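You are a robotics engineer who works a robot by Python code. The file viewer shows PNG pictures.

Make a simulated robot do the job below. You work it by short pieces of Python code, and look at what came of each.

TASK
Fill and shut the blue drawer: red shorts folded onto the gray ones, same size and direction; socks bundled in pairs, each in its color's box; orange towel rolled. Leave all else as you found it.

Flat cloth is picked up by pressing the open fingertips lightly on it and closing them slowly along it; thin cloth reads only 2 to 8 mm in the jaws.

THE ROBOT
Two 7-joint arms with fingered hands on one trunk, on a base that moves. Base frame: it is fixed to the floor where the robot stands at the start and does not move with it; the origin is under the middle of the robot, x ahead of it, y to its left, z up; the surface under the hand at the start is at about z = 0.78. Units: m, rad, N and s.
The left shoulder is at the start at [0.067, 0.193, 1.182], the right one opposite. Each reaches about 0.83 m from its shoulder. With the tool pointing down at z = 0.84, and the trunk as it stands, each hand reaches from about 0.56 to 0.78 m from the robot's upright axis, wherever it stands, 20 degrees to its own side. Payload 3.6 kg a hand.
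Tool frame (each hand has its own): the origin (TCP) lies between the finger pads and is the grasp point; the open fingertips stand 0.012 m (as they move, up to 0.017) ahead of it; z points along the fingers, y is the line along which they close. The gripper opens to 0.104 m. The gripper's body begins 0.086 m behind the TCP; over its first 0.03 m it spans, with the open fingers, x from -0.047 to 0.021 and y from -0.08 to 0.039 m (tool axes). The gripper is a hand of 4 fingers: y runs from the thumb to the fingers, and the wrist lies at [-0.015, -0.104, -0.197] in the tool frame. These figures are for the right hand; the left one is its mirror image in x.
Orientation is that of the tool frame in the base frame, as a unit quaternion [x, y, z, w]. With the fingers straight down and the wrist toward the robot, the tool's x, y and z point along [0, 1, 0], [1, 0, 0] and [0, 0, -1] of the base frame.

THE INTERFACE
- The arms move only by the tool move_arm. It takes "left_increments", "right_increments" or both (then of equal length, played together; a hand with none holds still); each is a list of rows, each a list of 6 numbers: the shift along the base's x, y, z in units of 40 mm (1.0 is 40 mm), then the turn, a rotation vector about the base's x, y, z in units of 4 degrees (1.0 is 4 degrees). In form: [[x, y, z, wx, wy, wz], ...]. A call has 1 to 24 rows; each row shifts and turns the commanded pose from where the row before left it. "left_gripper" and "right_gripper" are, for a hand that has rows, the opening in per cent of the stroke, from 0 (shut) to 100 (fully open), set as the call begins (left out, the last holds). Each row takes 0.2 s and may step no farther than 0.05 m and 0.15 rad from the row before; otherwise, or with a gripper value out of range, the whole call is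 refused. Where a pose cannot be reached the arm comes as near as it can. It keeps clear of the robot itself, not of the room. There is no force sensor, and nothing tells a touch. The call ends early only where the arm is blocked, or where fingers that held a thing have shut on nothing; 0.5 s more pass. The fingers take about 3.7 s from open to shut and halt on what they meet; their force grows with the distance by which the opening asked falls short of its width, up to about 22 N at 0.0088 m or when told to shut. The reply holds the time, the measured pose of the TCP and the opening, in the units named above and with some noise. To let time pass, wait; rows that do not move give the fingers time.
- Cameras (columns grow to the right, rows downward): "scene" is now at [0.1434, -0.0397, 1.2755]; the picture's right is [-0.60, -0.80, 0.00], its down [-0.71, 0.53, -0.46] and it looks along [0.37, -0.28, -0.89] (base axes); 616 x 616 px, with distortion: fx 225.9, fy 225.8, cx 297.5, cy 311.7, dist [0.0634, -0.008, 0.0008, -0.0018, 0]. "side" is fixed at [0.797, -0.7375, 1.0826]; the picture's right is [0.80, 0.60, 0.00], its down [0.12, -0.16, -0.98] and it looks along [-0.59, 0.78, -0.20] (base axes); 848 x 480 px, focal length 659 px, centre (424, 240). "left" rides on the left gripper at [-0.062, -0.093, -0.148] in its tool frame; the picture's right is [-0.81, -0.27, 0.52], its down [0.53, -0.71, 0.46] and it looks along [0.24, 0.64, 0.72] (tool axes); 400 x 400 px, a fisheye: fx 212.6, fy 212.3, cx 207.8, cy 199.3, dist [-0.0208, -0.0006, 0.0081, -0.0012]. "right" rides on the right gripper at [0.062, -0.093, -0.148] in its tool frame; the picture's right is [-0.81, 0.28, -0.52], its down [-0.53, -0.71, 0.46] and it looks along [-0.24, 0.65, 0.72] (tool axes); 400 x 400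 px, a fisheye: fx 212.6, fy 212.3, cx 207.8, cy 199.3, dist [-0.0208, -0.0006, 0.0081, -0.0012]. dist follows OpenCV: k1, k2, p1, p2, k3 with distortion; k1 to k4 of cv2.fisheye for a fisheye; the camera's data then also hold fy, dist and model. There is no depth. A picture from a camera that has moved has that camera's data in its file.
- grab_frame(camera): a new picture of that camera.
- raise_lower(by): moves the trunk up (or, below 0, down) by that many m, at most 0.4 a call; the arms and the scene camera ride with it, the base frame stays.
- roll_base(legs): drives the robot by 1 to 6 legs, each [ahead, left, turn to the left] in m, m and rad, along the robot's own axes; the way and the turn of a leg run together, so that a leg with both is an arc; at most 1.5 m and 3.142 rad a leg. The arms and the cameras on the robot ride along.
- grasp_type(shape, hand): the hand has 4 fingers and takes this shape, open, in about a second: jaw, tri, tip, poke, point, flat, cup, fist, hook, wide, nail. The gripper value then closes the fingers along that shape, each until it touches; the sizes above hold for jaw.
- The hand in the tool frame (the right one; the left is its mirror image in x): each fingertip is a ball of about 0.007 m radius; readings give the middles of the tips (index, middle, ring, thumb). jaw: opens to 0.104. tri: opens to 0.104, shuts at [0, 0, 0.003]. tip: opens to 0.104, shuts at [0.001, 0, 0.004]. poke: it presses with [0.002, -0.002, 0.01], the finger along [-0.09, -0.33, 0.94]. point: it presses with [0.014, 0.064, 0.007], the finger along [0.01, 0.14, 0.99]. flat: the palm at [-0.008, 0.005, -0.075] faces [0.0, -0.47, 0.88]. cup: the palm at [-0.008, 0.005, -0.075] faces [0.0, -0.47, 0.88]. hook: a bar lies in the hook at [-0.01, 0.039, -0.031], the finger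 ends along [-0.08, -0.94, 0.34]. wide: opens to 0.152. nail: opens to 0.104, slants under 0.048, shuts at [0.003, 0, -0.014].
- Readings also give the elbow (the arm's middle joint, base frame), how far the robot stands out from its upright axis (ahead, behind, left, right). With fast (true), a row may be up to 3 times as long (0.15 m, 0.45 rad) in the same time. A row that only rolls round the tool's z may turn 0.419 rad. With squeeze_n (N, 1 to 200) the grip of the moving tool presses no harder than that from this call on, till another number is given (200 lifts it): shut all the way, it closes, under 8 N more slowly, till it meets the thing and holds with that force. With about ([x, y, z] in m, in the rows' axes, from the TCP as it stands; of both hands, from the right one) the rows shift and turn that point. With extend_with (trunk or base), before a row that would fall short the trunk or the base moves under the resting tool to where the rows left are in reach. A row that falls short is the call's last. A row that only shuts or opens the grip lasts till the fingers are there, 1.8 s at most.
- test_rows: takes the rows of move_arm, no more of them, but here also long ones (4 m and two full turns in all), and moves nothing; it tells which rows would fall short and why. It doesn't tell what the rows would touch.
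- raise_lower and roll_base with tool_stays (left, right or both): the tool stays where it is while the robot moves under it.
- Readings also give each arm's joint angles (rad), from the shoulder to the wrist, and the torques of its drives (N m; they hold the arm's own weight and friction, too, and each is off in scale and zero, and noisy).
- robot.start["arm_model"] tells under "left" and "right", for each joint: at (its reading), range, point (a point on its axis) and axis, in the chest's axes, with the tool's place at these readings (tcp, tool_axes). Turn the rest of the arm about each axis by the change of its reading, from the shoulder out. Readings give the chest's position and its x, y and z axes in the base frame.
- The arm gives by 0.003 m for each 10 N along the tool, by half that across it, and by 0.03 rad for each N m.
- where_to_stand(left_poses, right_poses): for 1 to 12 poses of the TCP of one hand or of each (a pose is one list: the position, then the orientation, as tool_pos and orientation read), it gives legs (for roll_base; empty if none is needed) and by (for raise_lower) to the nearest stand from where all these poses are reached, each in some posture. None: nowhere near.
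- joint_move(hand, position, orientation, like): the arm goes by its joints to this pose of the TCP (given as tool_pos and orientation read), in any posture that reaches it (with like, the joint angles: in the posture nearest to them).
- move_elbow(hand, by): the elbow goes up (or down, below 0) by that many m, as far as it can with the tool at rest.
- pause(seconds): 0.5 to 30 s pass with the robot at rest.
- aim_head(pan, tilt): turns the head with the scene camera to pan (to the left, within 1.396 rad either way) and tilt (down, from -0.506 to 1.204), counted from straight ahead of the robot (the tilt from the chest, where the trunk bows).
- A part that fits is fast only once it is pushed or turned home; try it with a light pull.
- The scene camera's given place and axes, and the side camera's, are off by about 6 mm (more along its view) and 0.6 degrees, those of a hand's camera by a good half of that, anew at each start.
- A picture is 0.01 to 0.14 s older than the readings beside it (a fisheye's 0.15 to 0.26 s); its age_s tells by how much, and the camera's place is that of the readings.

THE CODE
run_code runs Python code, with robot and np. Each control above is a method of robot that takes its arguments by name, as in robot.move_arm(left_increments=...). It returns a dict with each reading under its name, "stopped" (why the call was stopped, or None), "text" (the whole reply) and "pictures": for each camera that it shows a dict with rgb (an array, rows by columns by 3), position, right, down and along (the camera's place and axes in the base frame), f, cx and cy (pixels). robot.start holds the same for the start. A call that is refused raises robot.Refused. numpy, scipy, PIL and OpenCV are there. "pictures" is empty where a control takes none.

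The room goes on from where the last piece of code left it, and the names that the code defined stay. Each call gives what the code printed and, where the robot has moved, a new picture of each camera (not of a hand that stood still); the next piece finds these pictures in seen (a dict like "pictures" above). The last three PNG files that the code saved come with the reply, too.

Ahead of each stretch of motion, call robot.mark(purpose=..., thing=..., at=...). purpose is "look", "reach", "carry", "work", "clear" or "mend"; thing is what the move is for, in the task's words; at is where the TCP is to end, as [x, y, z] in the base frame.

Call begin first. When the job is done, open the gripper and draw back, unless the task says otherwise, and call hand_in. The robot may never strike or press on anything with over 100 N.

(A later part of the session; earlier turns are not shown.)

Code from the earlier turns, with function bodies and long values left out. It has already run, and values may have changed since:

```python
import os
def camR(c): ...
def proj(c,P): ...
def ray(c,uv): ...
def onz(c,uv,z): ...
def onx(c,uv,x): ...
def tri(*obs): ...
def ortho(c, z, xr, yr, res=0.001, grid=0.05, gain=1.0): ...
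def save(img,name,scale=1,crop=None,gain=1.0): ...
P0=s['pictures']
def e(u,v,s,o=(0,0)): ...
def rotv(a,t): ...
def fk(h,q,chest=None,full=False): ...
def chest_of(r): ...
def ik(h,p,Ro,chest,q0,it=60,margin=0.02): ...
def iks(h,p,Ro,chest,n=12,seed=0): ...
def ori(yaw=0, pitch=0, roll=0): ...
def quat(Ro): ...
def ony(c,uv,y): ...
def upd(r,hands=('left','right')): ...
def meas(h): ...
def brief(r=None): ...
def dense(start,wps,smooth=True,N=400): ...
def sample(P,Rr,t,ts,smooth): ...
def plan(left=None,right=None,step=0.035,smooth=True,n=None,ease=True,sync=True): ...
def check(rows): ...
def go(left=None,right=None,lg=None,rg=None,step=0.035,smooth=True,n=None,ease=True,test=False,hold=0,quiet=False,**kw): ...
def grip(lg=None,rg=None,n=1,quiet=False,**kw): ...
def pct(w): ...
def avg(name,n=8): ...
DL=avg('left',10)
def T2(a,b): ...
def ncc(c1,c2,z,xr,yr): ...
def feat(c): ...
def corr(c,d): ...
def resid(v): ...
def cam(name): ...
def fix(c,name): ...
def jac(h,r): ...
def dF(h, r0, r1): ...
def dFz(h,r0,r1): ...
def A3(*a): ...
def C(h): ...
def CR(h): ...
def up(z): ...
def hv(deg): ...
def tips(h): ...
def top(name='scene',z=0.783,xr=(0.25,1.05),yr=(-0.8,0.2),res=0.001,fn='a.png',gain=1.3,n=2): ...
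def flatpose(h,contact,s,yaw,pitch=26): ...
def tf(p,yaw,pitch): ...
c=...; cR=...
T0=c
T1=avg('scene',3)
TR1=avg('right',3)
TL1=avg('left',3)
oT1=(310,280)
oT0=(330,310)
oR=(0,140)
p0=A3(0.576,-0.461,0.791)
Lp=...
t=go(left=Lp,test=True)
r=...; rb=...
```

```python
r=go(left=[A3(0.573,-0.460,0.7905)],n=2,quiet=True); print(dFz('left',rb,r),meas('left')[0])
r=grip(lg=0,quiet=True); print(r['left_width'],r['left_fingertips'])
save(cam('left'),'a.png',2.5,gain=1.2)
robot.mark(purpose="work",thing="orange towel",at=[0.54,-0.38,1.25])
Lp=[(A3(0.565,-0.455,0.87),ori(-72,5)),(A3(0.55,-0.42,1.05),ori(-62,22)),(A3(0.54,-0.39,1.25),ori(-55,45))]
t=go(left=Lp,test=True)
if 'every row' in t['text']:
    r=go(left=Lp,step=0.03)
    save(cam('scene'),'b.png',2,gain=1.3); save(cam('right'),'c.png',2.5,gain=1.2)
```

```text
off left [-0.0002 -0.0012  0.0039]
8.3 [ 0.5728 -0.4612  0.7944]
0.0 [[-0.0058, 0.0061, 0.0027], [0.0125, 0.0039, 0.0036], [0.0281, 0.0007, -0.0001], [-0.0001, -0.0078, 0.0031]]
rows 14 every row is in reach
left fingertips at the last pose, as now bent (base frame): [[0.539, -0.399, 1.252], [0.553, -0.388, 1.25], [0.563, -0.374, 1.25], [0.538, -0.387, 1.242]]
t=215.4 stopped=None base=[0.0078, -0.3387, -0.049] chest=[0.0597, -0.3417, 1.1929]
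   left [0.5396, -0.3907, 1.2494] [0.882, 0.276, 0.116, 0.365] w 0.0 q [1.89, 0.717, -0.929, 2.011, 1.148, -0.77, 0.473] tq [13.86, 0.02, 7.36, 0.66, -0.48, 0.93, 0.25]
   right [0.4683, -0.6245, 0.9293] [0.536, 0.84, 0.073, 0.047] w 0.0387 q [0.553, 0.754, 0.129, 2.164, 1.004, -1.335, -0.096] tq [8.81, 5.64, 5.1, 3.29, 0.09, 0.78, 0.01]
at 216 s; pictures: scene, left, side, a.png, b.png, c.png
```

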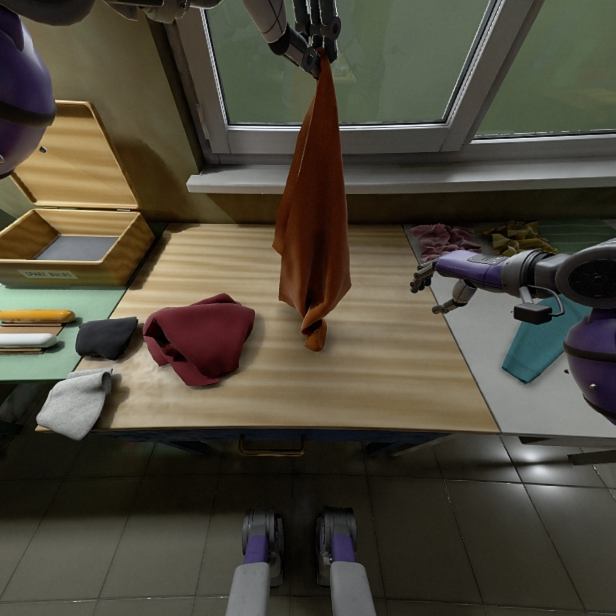

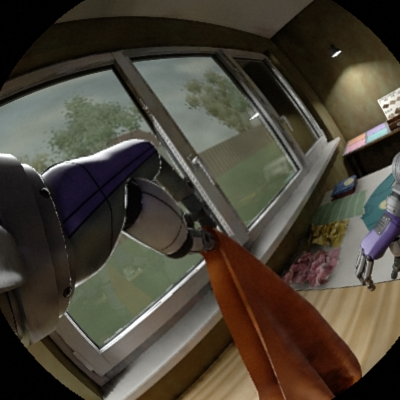

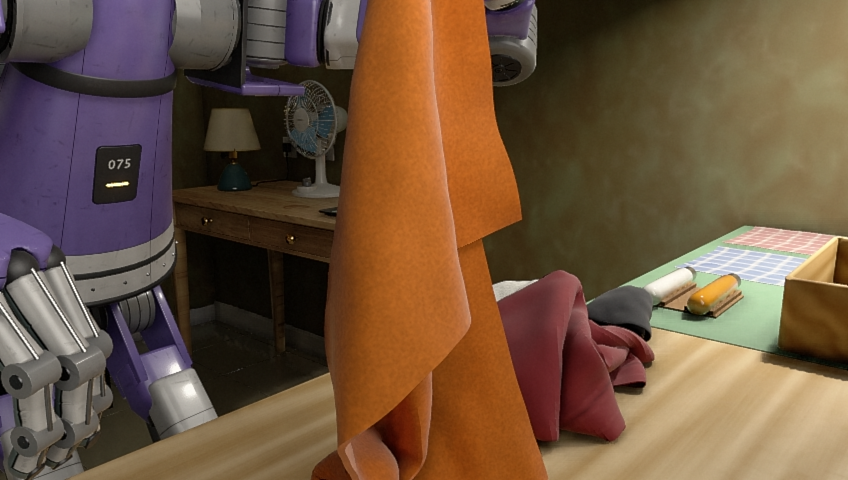

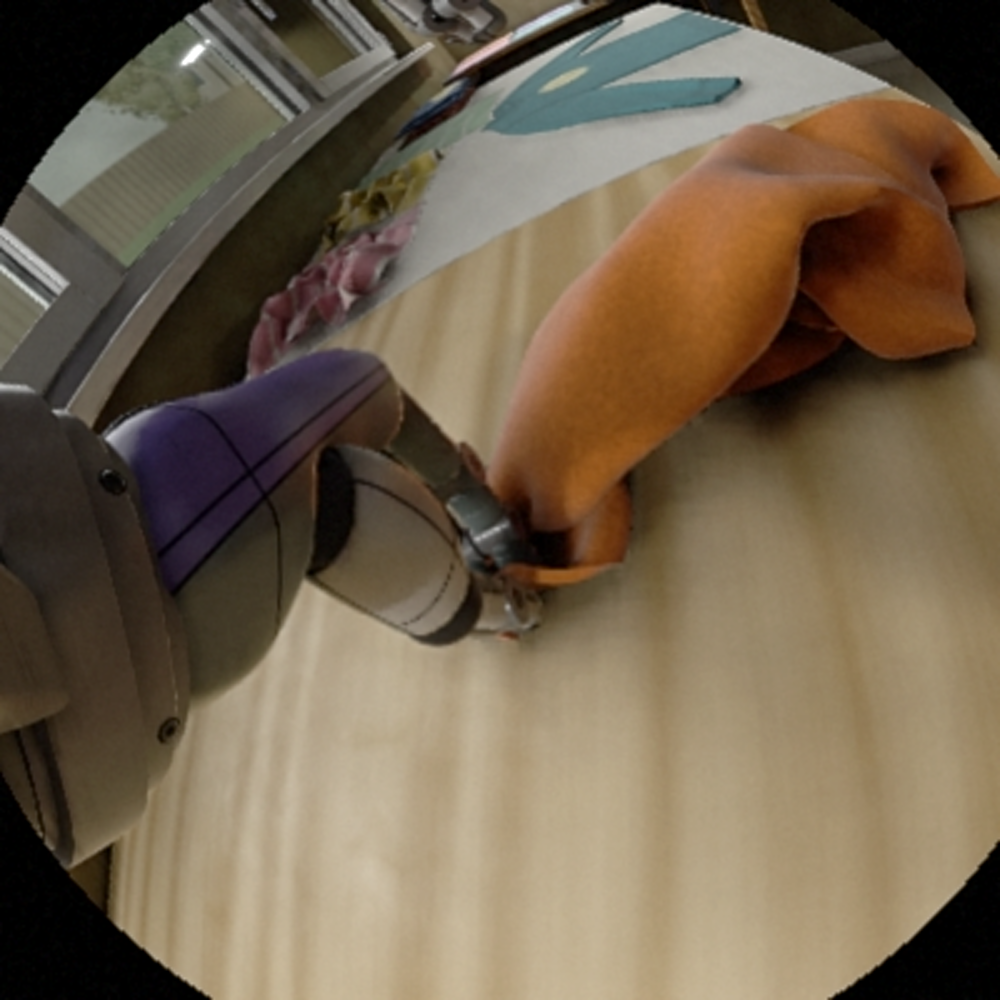

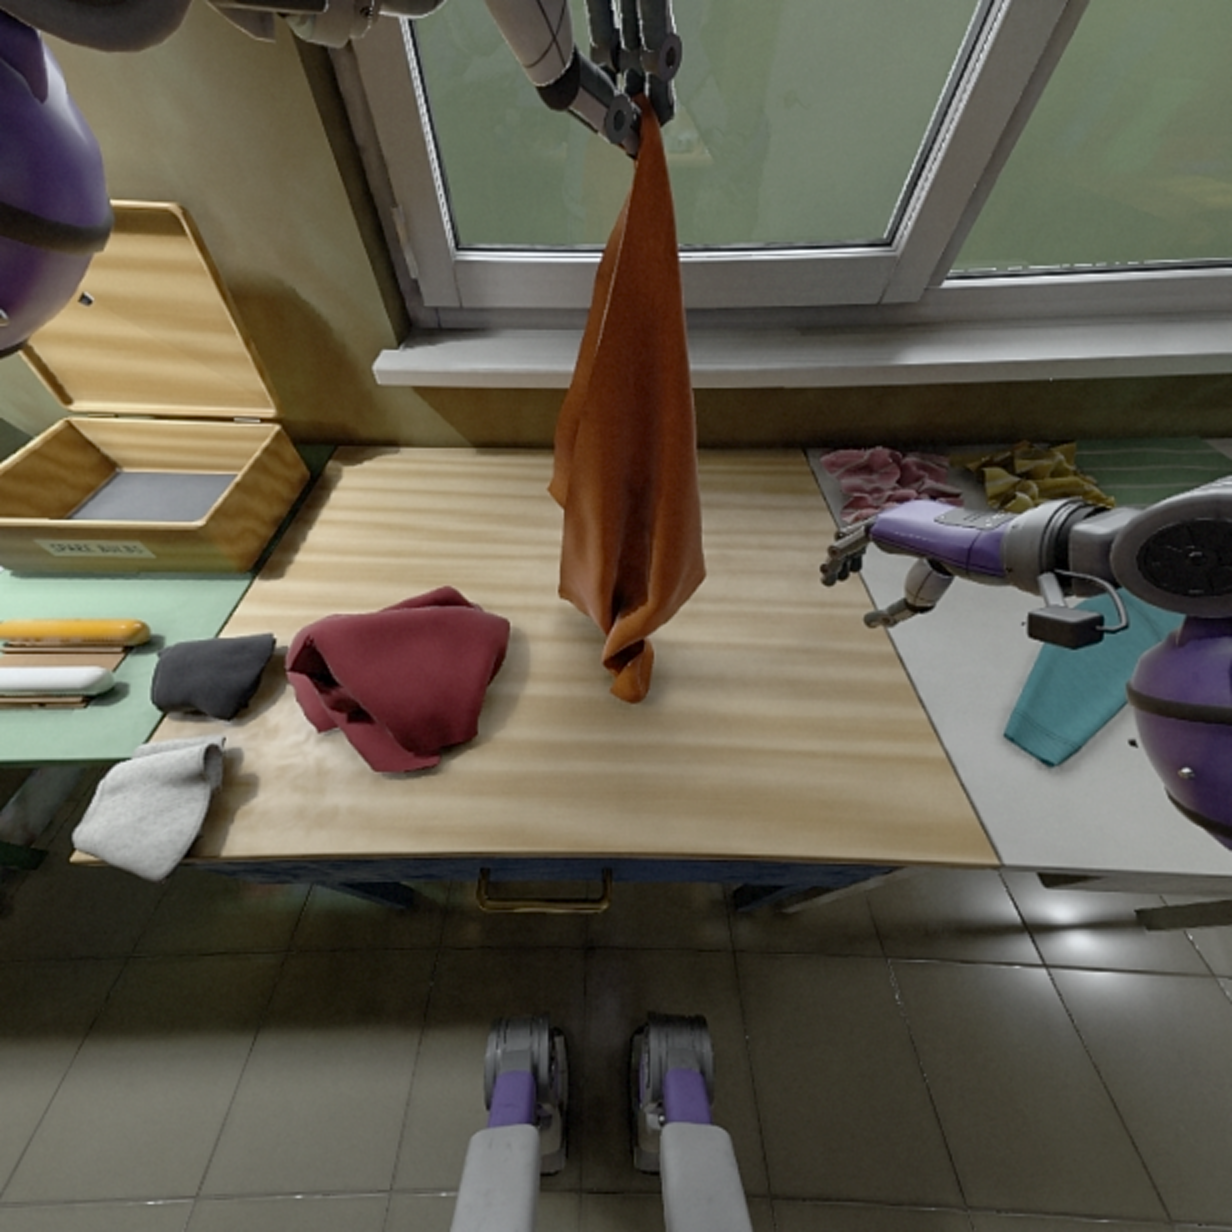

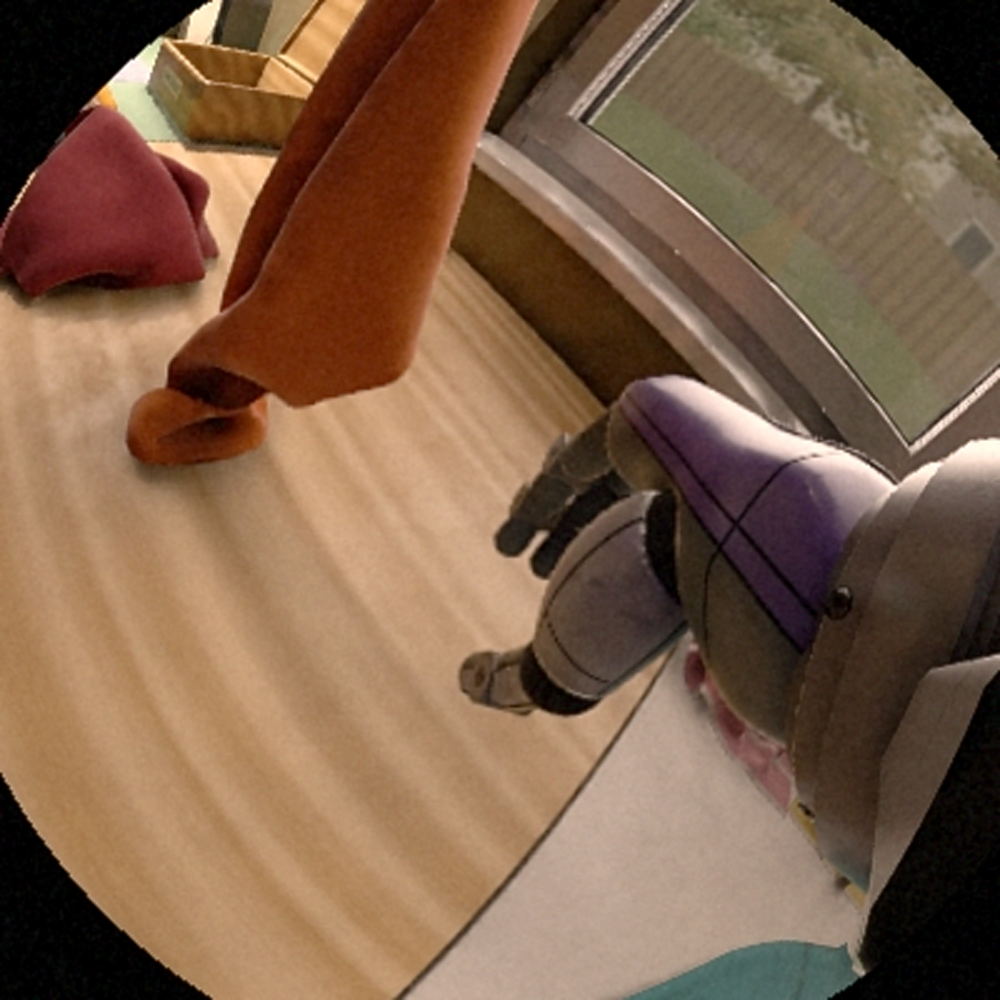

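```python
cS=avg('scene',3); cD=avg('side',2); cR=avg('right',2); cL=avg('left',2)
print(tri((cS,e(548,490,2)),(cD,(522,218))))
print('edge',tri((cS,e(556,440,2)),(cD,(507,160))), 'low',tri((cS,e(703,578,2)),(cD,(470,323)),(cR,e(405,378,2.5))))
save(cS,'a.png',5,(250,120,380,370),gain=1.7); save(cD,'b.png',2,(300,0,600,480),gain=1.1)
```

```text
(array([ 0.5717, -0.3179,  0.9995]), [0.0003, 0.0003])
edge (array([ 0.5706, -0.3324,  1.0474]), [0.0061, 0.0061]) low (array([ 0.5656, -0.472 ,  0.9144]), [0.0403, 0.0689, 0.0321])
at 220 s; pictures: a.png, b.png
```

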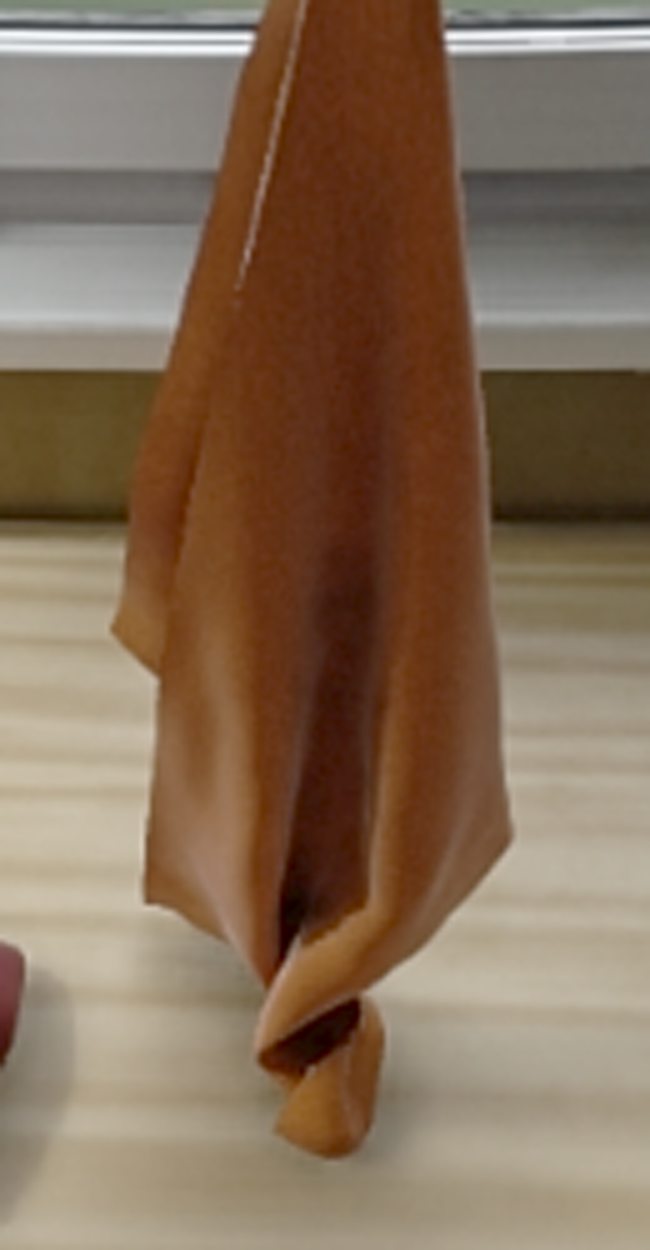

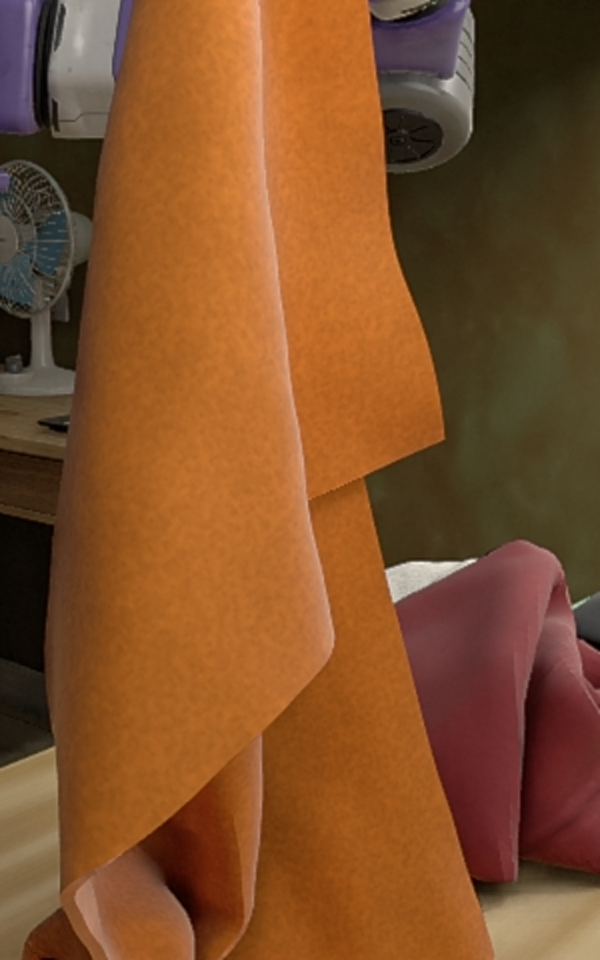

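```python
robot.mark(purpose="work",thing="orange towel",at=[0.62,-0.33,1.24])
Lp=[(A3(0.57,-0.36,1.28),ori(-10,45)),(A3(0.62,-0.32,1.26),ori(58,45))]
t=go(left=Lp,test=True)
if 'every row' in t['text']:
    r=go(left=Lp,step=0.035,hold=5)
    cS=avg('scene',3); cD=avg('side',2); cR=avg('right',2)
    save(cS,'a.png',4,(180,60,400,360),gain=1.7); save(cR,'b.png',4,(40,0,280,220),gain=1.2)
```

```text
rows 17 every row is in reach
left fingertips at the last pose, as now bent (base frame): [[0.628, -0.317, 1.261], [0.612, -0.31, 1.259], [0.596, -0.305, 1.26], [0.618, -0.323, 1.253]]
t=225.1 stopped=None base=[0.0078, -0.3387, -0.049] chest=[0.0599, -0.3418, 1.1917]
   left [0.6193, -0.3206, 1.2597] [0.253, 0.889, 0.368, 0.103] w 0.0 q [2.681, -0.225, -2.129, 1.023, 1.141, -2.012, 1.813] tq [15.24, 4.21, 2.58, -4.27, -1.07, -0.44, 0.2]
   right [0.4683, -0.6246, 0.9293] [0.536, 0.84, 0.073, 0.047] w 0.0387 q [0.557, 0.756, 0.131, 2.166, 1.005, -1.337, -0.093] tq [8.62, 5.5, 5.16, 3.46, 0.08, 0.83, 0.06]
at 226 s; pictures: scene, left, side, a.png, b.png
```

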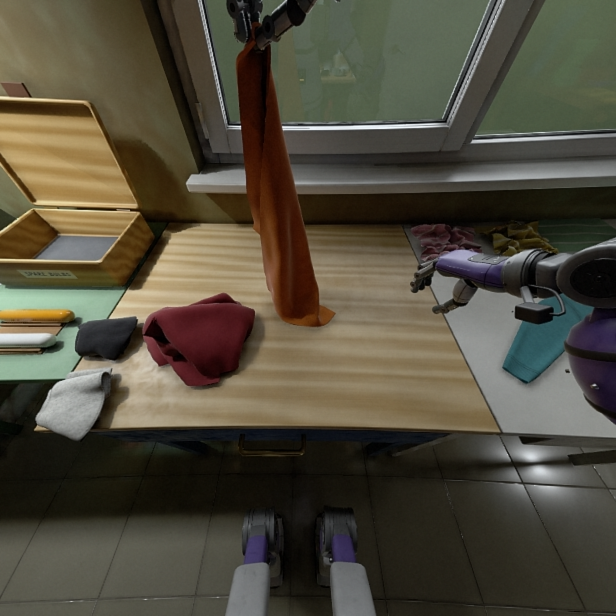

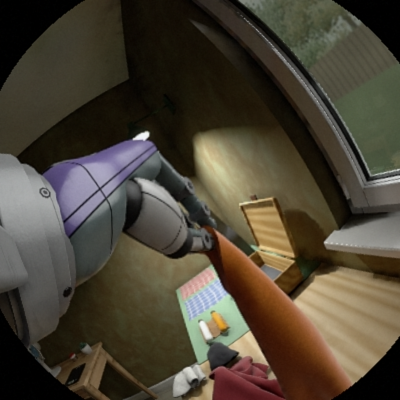

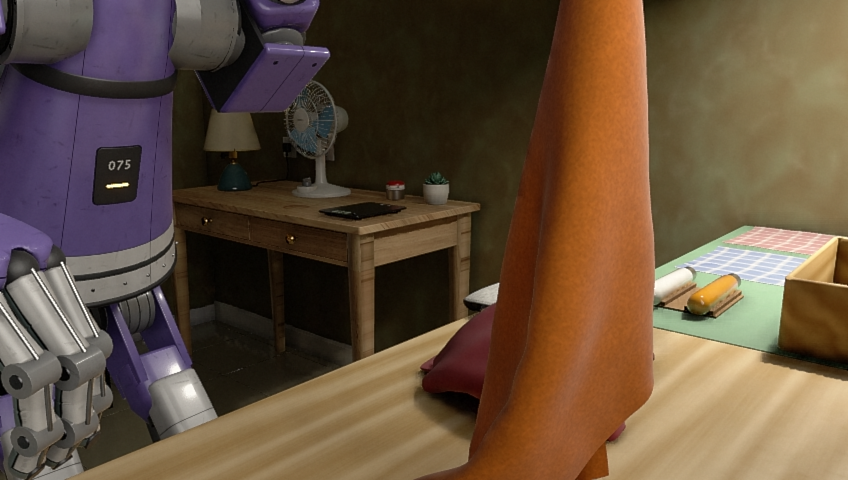

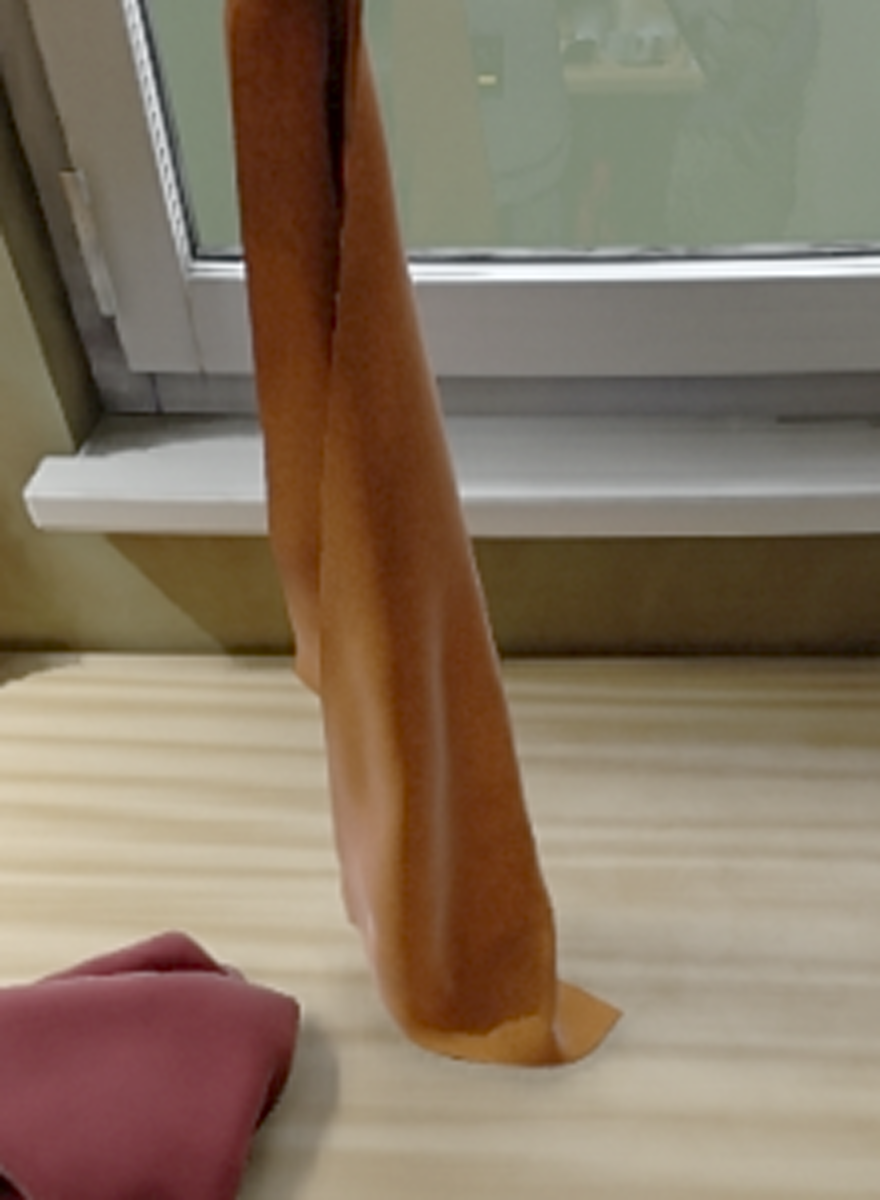

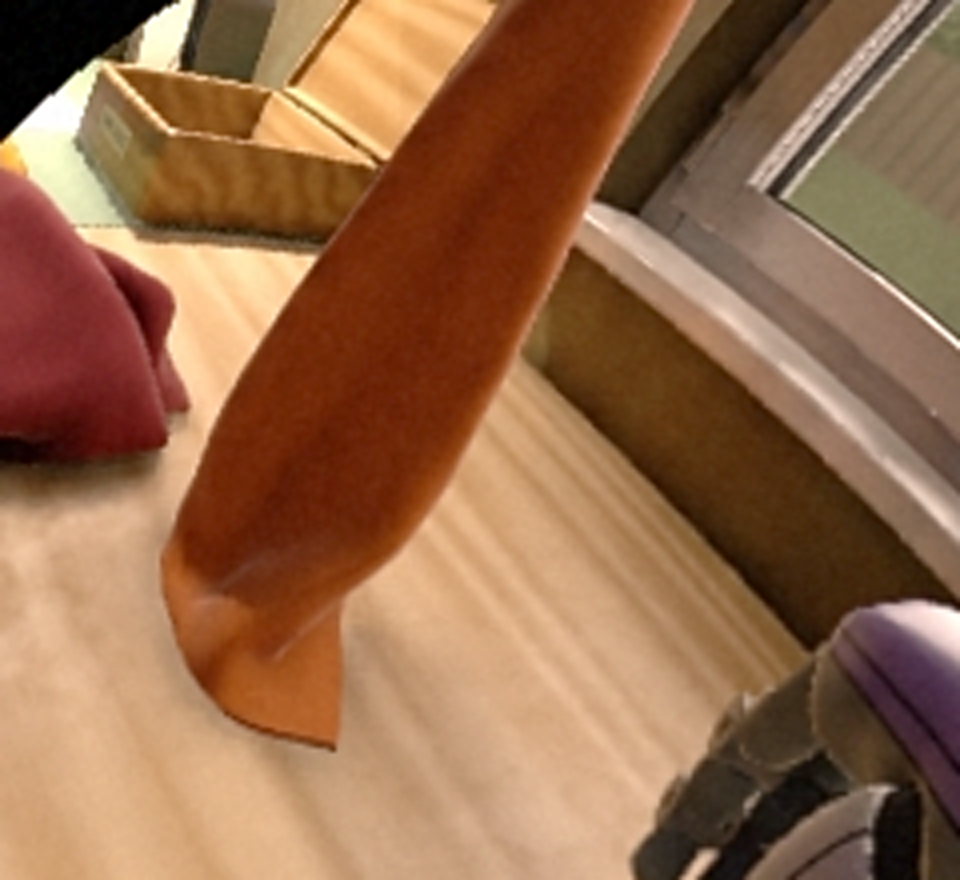

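```python
for p,yw,pt in (((0.58,-0.30,1.38),58,55),((0.58,-0.27,1.38),58,60),((0.60,-0.25,1.39),58,65),((0.62,-0.24,1.39),58,70),((0.60,-0.30,1.39),45,65)):
    print(p,yw,pt); go(left=[(A3(*p),ori(yw,pt))],test=True)
```

```text
(0.58, -0.3, 1.38) 58 55
rows 4 left hand would fall short: row 2, 3, 4 (row 2: the arm would meet the robot's body; short by 0.023 m and 0.035 rad; another posture of the arm reaches the last pose; with extend_with the robot looks for a place from which the rows are in reach)
left fingertips at the last pose, as now bent (base frame): [[0.588, -0.298, 1.383], [0.572, -0.29, 1.379], [0.556, -0.285, 1.38], [0.578, -0.301, 1.373]]
(0.58, -0.27, 1.38) 58 60
rows 4 left hand would fall short: row 2, 3, 4 (row 2: the arm would meet the robot's body; short by 0.014 m and 0.035 rad; another posture of the arm reaches the last pose; with extend_with the robot looks for a place from which the rows are in reach)
left fingertips at the last pose, as now bent (base frame): [[0.588, -0.269, 1.384], [0.572, -0.26, 1.38], [0.556, -0.255, 1.38], [0.578, -0.271, 1.373]]
(0.6, -0.25, 1.39) 58 65
rows 5 every row is in reach
left fingertips at the last pose, as now bent (base frame): [[0.607, -0.249, 1.394], [0.592, -0.24, 1.39], [0.576, -0.235, 1.39], [0.599, -0.25, 1.382]]
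(0.62, -0.24, 1.39) 58 70
rows 5 every row is in reach
left fingertips at the last pose, as now bent (base frame): [[0.627, -0.239, 1.395], [0.612, -0.23, 1.391], [0.596, -0.225, 1.39], [0.619, -0.239, 1.383]]
(0.6, -0.3, 1.39) 45 65
rows 4 every row is in reach
left fingertips at the last pose, as now bent (base frame): [[0.607, -0.301, 1.394], [0.594, -0.289, 1.39], [0.58, -0.28, 1.39], [0.599, -0.3, 1.382]]
at 226 s; pictures: scene, side
```

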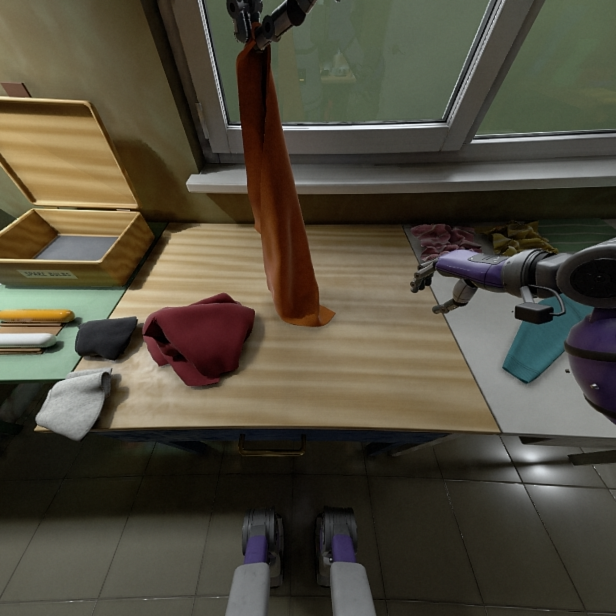

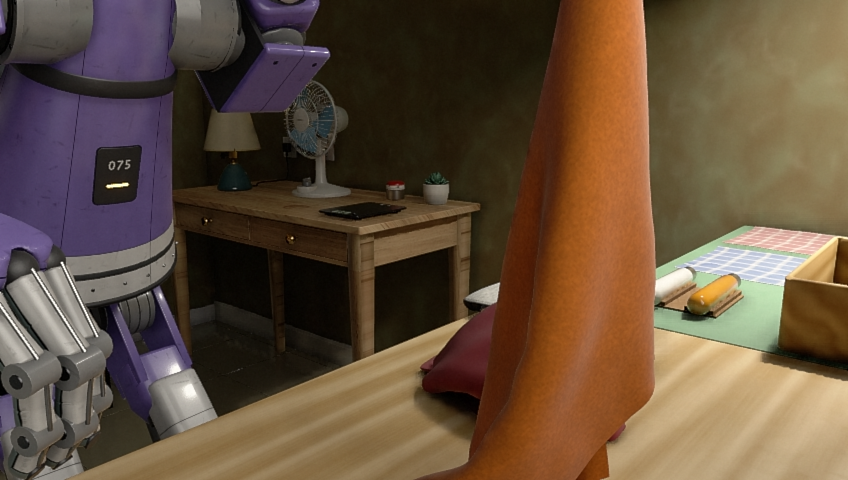

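```python
r=go(left=[(A3(0.625,-0.26,1.39),ori(56,68))],step=0.025,hold=8)
cS=avg('scene',3); cD=avg('side',2); cR=avg('right',2)
save(cS,'a.png',4,(150,0,400,330),gain=1.7); save(cR,'b.png',4,(40,0,280,220),gain=1.2)
```

```text
t=228.7 stopped=None base=[0.0078, -0.3387, -0.049] chest=[0.0599, -0.3417, 1.1917]
   left [0.6243, -0.2605, 1.3896] [0.24, 0.794, 0.534, 0.164] w 0.0 q [2.805, -0.052, -2.135, 1.213, 0.71, -2.011, 1.618] tq [15.36, 3.97, 3.28, -3.96, -1.11, -0.11, 0.21]
   right [0.4682, -0.6245, 0.9293] [0.536, 0.84, 0.073, 0.047] w 0.0387 q [0.557, 0.756, 0.131, 2.166, 1.005, -1.337, -0.093] tq [8.38, 5.47, 5.2, 3.57, 0.05, 0.83, 0.01]
at 229 s; pictures: scene, left, side, a.png, b.png
```

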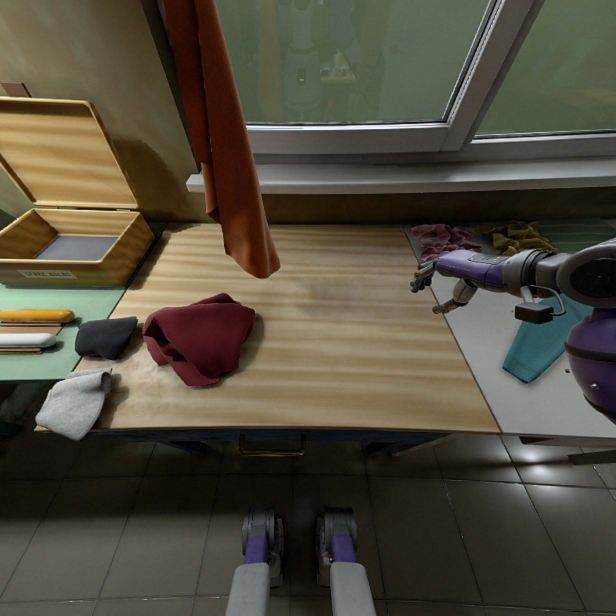

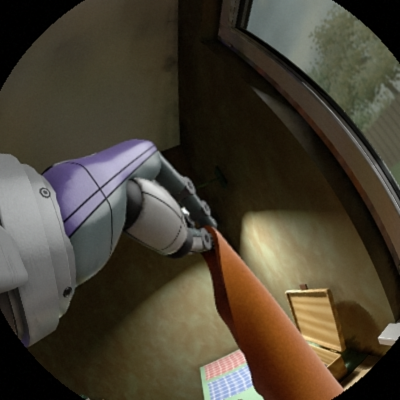

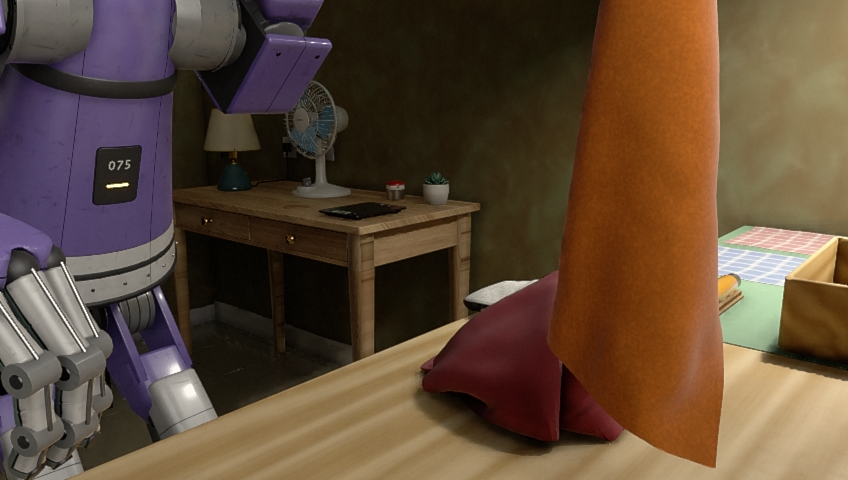

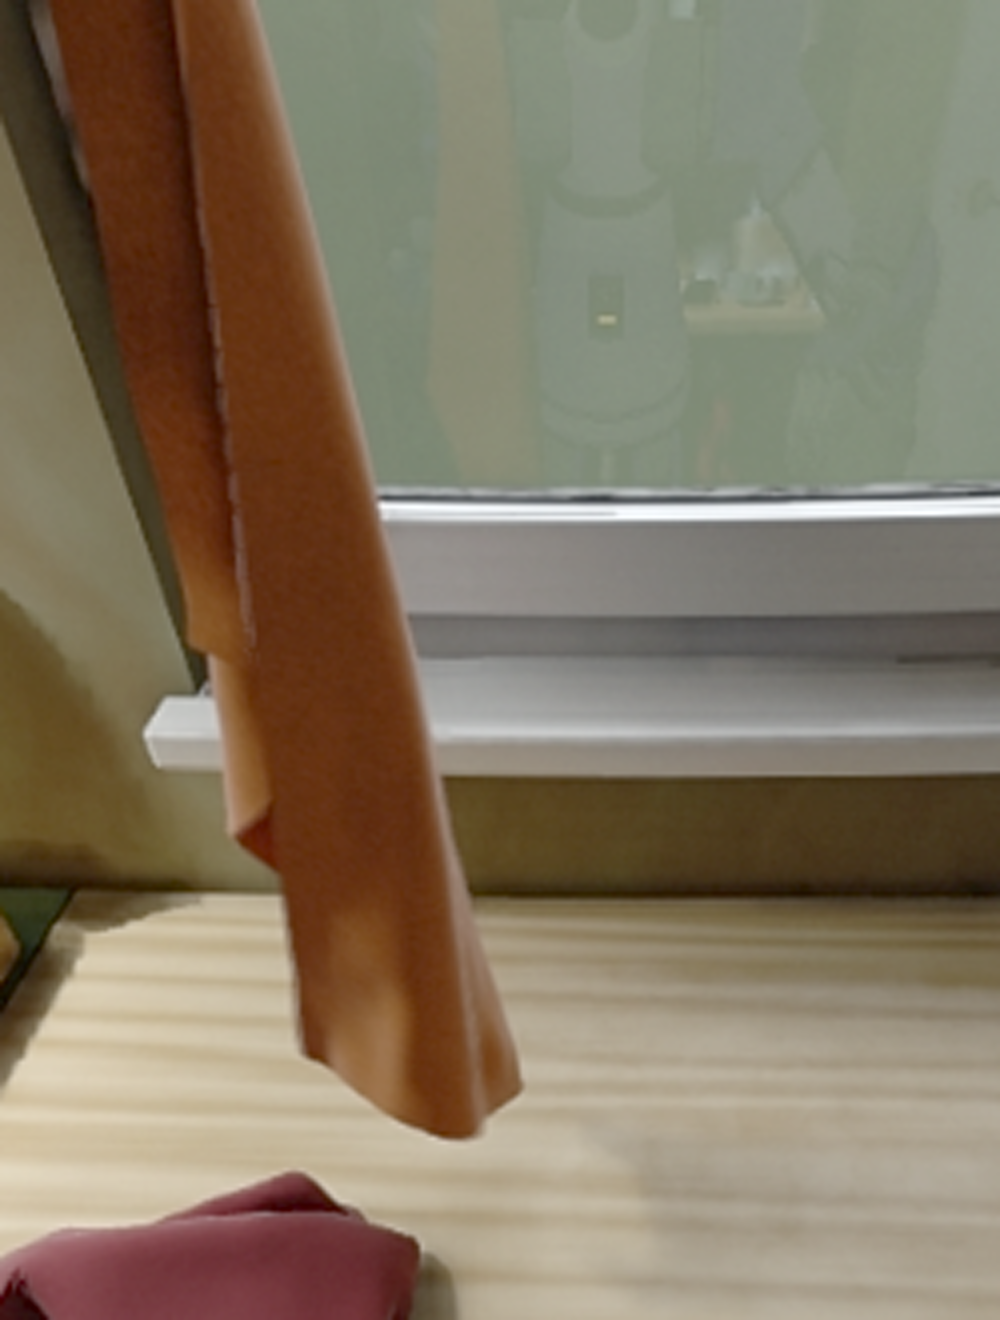

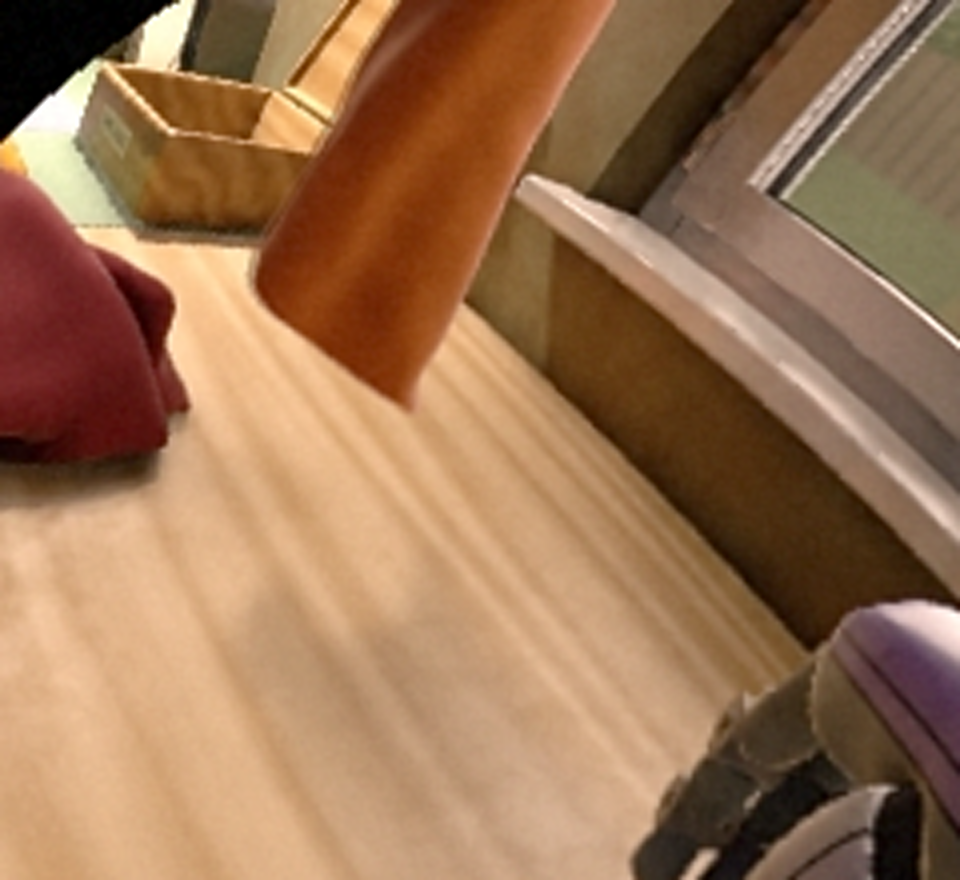

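```python
import inspect
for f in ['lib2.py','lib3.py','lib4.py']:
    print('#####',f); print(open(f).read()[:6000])
c=avg('scene',3); save(c['rgb'],'a.png',scale=2)
c2=avg('side',3); save(c2['rgb'],'b.png',scale=1.5)
c3=avg('right',3); save(c3['rgb'],'c.png',scale=2)
```

```text
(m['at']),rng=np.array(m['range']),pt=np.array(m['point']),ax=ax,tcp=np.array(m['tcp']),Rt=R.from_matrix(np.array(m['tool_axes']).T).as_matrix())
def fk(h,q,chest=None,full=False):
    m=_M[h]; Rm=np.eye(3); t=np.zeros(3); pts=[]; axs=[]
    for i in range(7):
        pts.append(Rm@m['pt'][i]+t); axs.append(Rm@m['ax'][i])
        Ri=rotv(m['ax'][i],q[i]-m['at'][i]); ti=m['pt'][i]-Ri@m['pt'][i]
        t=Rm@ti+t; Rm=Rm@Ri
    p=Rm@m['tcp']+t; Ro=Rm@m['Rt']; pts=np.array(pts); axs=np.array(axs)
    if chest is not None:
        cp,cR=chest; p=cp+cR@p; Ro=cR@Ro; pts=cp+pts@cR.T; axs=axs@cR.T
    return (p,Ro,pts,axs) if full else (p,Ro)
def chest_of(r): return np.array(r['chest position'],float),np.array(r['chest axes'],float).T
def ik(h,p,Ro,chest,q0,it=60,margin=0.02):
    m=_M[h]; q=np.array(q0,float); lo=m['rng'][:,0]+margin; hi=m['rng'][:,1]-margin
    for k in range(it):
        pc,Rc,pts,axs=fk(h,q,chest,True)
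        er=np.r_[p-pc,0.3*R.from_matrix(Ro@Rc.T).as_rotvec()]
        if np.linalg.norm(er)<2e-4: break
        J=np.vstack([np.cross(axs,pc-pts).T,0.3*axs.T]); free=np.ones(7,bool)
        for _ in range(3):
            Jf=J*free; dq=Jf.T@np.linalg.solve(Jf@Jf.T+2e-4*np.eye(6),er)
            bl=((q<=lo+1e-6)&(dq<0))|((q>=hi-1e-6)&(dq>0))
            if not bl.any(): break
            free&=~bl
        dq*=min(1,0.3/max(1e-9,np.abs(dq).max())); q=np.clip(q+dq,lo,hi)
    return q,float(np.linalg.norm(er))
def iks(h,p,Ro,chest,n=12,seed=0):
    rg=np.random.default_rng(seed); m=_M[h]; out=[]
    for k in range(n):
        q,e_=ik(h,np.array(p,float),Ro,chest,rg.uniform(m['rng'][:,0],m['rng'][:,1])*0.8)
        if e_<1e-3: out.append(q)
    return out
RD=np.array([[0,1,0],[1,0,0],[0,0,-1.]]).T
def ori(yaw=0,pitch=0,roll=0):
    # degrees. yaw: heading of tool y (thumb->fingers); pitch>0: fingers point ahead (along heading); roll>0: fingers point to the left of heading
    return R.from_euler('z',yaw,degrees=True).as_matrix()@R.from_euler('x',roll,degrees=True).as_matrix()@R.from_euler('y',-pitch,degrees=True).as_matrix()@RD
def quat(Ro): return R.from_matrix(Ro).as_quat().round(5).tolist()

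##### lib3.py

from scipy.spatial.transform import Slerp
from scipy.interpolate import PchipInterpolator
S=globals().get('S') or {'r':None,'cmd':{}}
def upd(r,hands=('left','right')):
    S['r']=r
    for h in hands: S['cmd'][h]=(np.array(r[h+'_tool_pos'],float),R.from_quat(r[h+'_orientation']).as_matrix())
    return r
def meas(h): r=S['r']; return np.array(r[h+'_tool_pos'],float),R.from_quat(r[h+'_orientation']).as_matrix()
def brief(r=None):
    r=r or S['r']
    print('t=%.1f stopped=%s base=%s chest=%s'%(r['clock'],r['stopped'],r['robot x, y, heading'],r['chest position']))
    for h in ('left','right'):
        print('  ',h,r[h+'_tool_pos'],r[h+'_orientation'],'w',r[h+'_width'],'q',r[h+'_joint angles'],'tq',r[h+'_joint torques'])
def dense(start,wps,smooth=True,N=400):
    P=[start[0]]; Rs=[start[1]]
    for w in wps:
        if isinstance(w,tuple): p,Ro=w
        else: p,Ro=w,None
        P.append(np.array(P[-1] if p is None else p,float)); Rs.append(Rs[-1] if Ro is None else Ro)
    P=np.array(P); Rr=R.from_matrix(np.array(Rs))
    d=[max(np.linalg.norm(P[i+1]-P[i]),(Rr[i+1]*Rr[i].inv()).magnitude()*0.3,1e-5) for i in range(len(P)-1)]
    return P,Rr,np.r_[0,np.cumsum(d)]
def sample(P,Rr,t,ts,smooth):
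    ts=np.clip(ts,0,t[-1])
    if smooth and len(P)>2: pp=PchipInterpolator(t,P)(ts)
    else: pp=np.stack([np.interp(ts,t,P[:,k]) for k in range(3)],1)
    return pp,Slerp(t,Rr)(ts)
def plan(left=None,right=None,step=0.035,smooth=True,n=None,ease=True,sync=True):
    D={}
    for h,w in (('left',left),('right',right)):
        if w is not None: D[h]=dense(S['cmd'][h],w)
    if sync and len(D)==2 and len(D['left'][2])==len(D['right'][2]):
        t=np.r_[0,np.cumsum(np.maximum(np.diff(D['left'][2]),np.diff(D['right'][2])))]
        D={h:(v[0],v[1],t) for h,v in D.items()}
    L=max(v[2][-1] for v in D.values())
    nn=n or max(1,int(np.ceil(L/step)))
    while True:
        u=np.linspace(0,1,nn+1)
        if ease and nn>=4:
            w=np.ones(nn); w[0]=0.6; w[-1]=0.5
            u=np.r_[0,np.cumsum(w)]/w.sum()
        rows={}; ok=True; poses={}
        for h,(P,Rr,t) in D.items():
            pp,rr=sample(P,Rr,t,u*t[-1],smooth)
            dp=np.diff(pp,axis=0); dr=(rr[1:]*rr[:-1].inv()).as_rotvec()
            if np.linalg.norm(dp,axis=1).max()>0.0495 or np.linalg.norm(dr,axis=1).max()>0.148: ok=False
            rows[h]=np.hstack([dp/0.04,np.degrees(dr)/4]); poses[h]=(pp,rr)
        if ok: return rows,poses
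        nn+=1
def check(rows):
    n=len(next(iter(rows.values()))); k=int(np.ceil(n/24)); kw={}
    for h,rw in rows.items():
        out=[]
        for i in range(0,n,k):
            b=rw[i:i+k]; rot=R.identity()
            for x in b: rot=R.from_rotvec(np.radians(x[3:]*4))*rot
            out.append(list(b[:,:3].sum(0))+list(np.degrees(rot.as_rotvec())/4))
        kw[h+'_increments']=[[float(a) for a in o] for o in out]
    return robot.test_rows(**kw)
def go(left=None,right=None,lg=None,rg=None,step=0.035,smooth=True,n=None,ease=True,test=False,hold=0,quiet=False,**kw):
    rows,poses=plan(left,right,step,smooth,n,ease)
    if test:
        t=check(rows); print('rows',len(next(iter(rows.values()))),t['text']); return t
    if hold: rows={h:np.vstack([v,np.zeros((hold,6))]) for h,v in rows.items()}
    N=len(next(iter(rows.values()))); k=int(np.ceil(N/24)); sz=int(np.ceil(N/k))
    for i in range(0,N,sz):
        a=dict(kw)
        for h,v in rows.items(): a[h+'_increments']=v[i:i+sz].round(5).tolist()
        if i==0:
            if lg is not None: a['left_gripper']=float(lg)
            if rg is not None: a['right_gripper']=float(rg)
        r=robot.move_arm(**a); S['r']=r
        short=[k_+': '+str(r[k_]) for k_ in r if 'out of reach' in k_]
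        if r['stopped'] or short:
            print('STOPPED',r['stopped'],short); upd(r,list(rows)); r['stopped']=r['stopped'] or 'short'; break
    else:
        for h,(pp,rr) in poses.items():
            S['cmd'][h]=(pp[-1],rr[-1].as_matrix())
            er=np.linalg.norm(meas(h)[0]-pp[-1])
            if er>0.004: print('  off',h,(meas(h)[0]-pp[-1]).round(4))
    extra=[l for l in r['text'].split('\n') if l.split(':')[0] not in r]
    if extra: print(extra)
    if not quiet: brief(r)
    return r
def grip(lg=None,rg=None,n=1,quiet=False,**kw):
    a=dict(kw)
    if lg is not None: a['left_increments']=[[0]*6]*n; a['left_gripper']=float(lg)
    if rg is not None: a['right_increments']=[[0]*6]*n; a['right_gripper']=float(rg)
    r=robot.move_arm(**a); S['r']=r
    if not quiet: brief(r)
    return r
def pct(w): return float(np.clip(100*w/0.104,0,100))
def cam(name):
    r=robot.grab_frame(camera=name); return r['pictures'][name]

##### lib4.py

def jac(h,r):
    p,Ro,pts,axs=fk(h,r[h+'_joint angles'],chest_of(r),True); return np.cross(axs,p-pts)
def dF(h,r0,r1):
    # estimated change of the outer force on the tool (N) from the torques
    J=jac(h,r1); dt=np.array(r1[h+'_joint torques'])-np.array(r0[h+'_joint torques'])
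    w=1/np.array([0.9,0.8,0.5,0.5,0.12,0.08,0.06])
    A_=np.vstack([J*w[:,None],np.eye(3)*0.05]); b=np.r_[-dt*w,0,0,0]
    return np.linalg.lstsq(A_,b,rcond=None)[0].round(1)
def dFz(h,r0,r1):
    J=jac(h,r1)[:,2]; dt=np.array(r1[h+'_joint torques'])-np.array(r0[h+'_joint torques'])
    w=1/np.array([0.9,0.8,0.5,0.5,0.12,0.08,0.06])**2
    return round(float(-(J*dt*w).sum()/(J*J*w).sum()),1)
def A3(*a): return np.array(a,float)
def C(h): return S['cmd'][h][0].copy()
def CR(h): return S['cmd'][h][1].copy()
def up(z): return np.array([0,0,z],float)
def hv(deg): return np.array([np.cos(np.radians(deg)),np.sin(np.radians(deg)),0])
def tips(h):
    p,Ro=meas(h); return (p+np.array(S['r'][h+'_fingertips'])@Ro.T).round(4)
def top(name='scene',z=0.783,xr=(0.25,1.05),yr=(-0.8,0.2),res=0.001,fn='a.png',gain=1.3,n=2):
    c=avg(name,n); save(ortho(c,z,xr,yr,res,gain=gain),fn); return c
at 234 s; pictures: a.png, b.png, c.png
```

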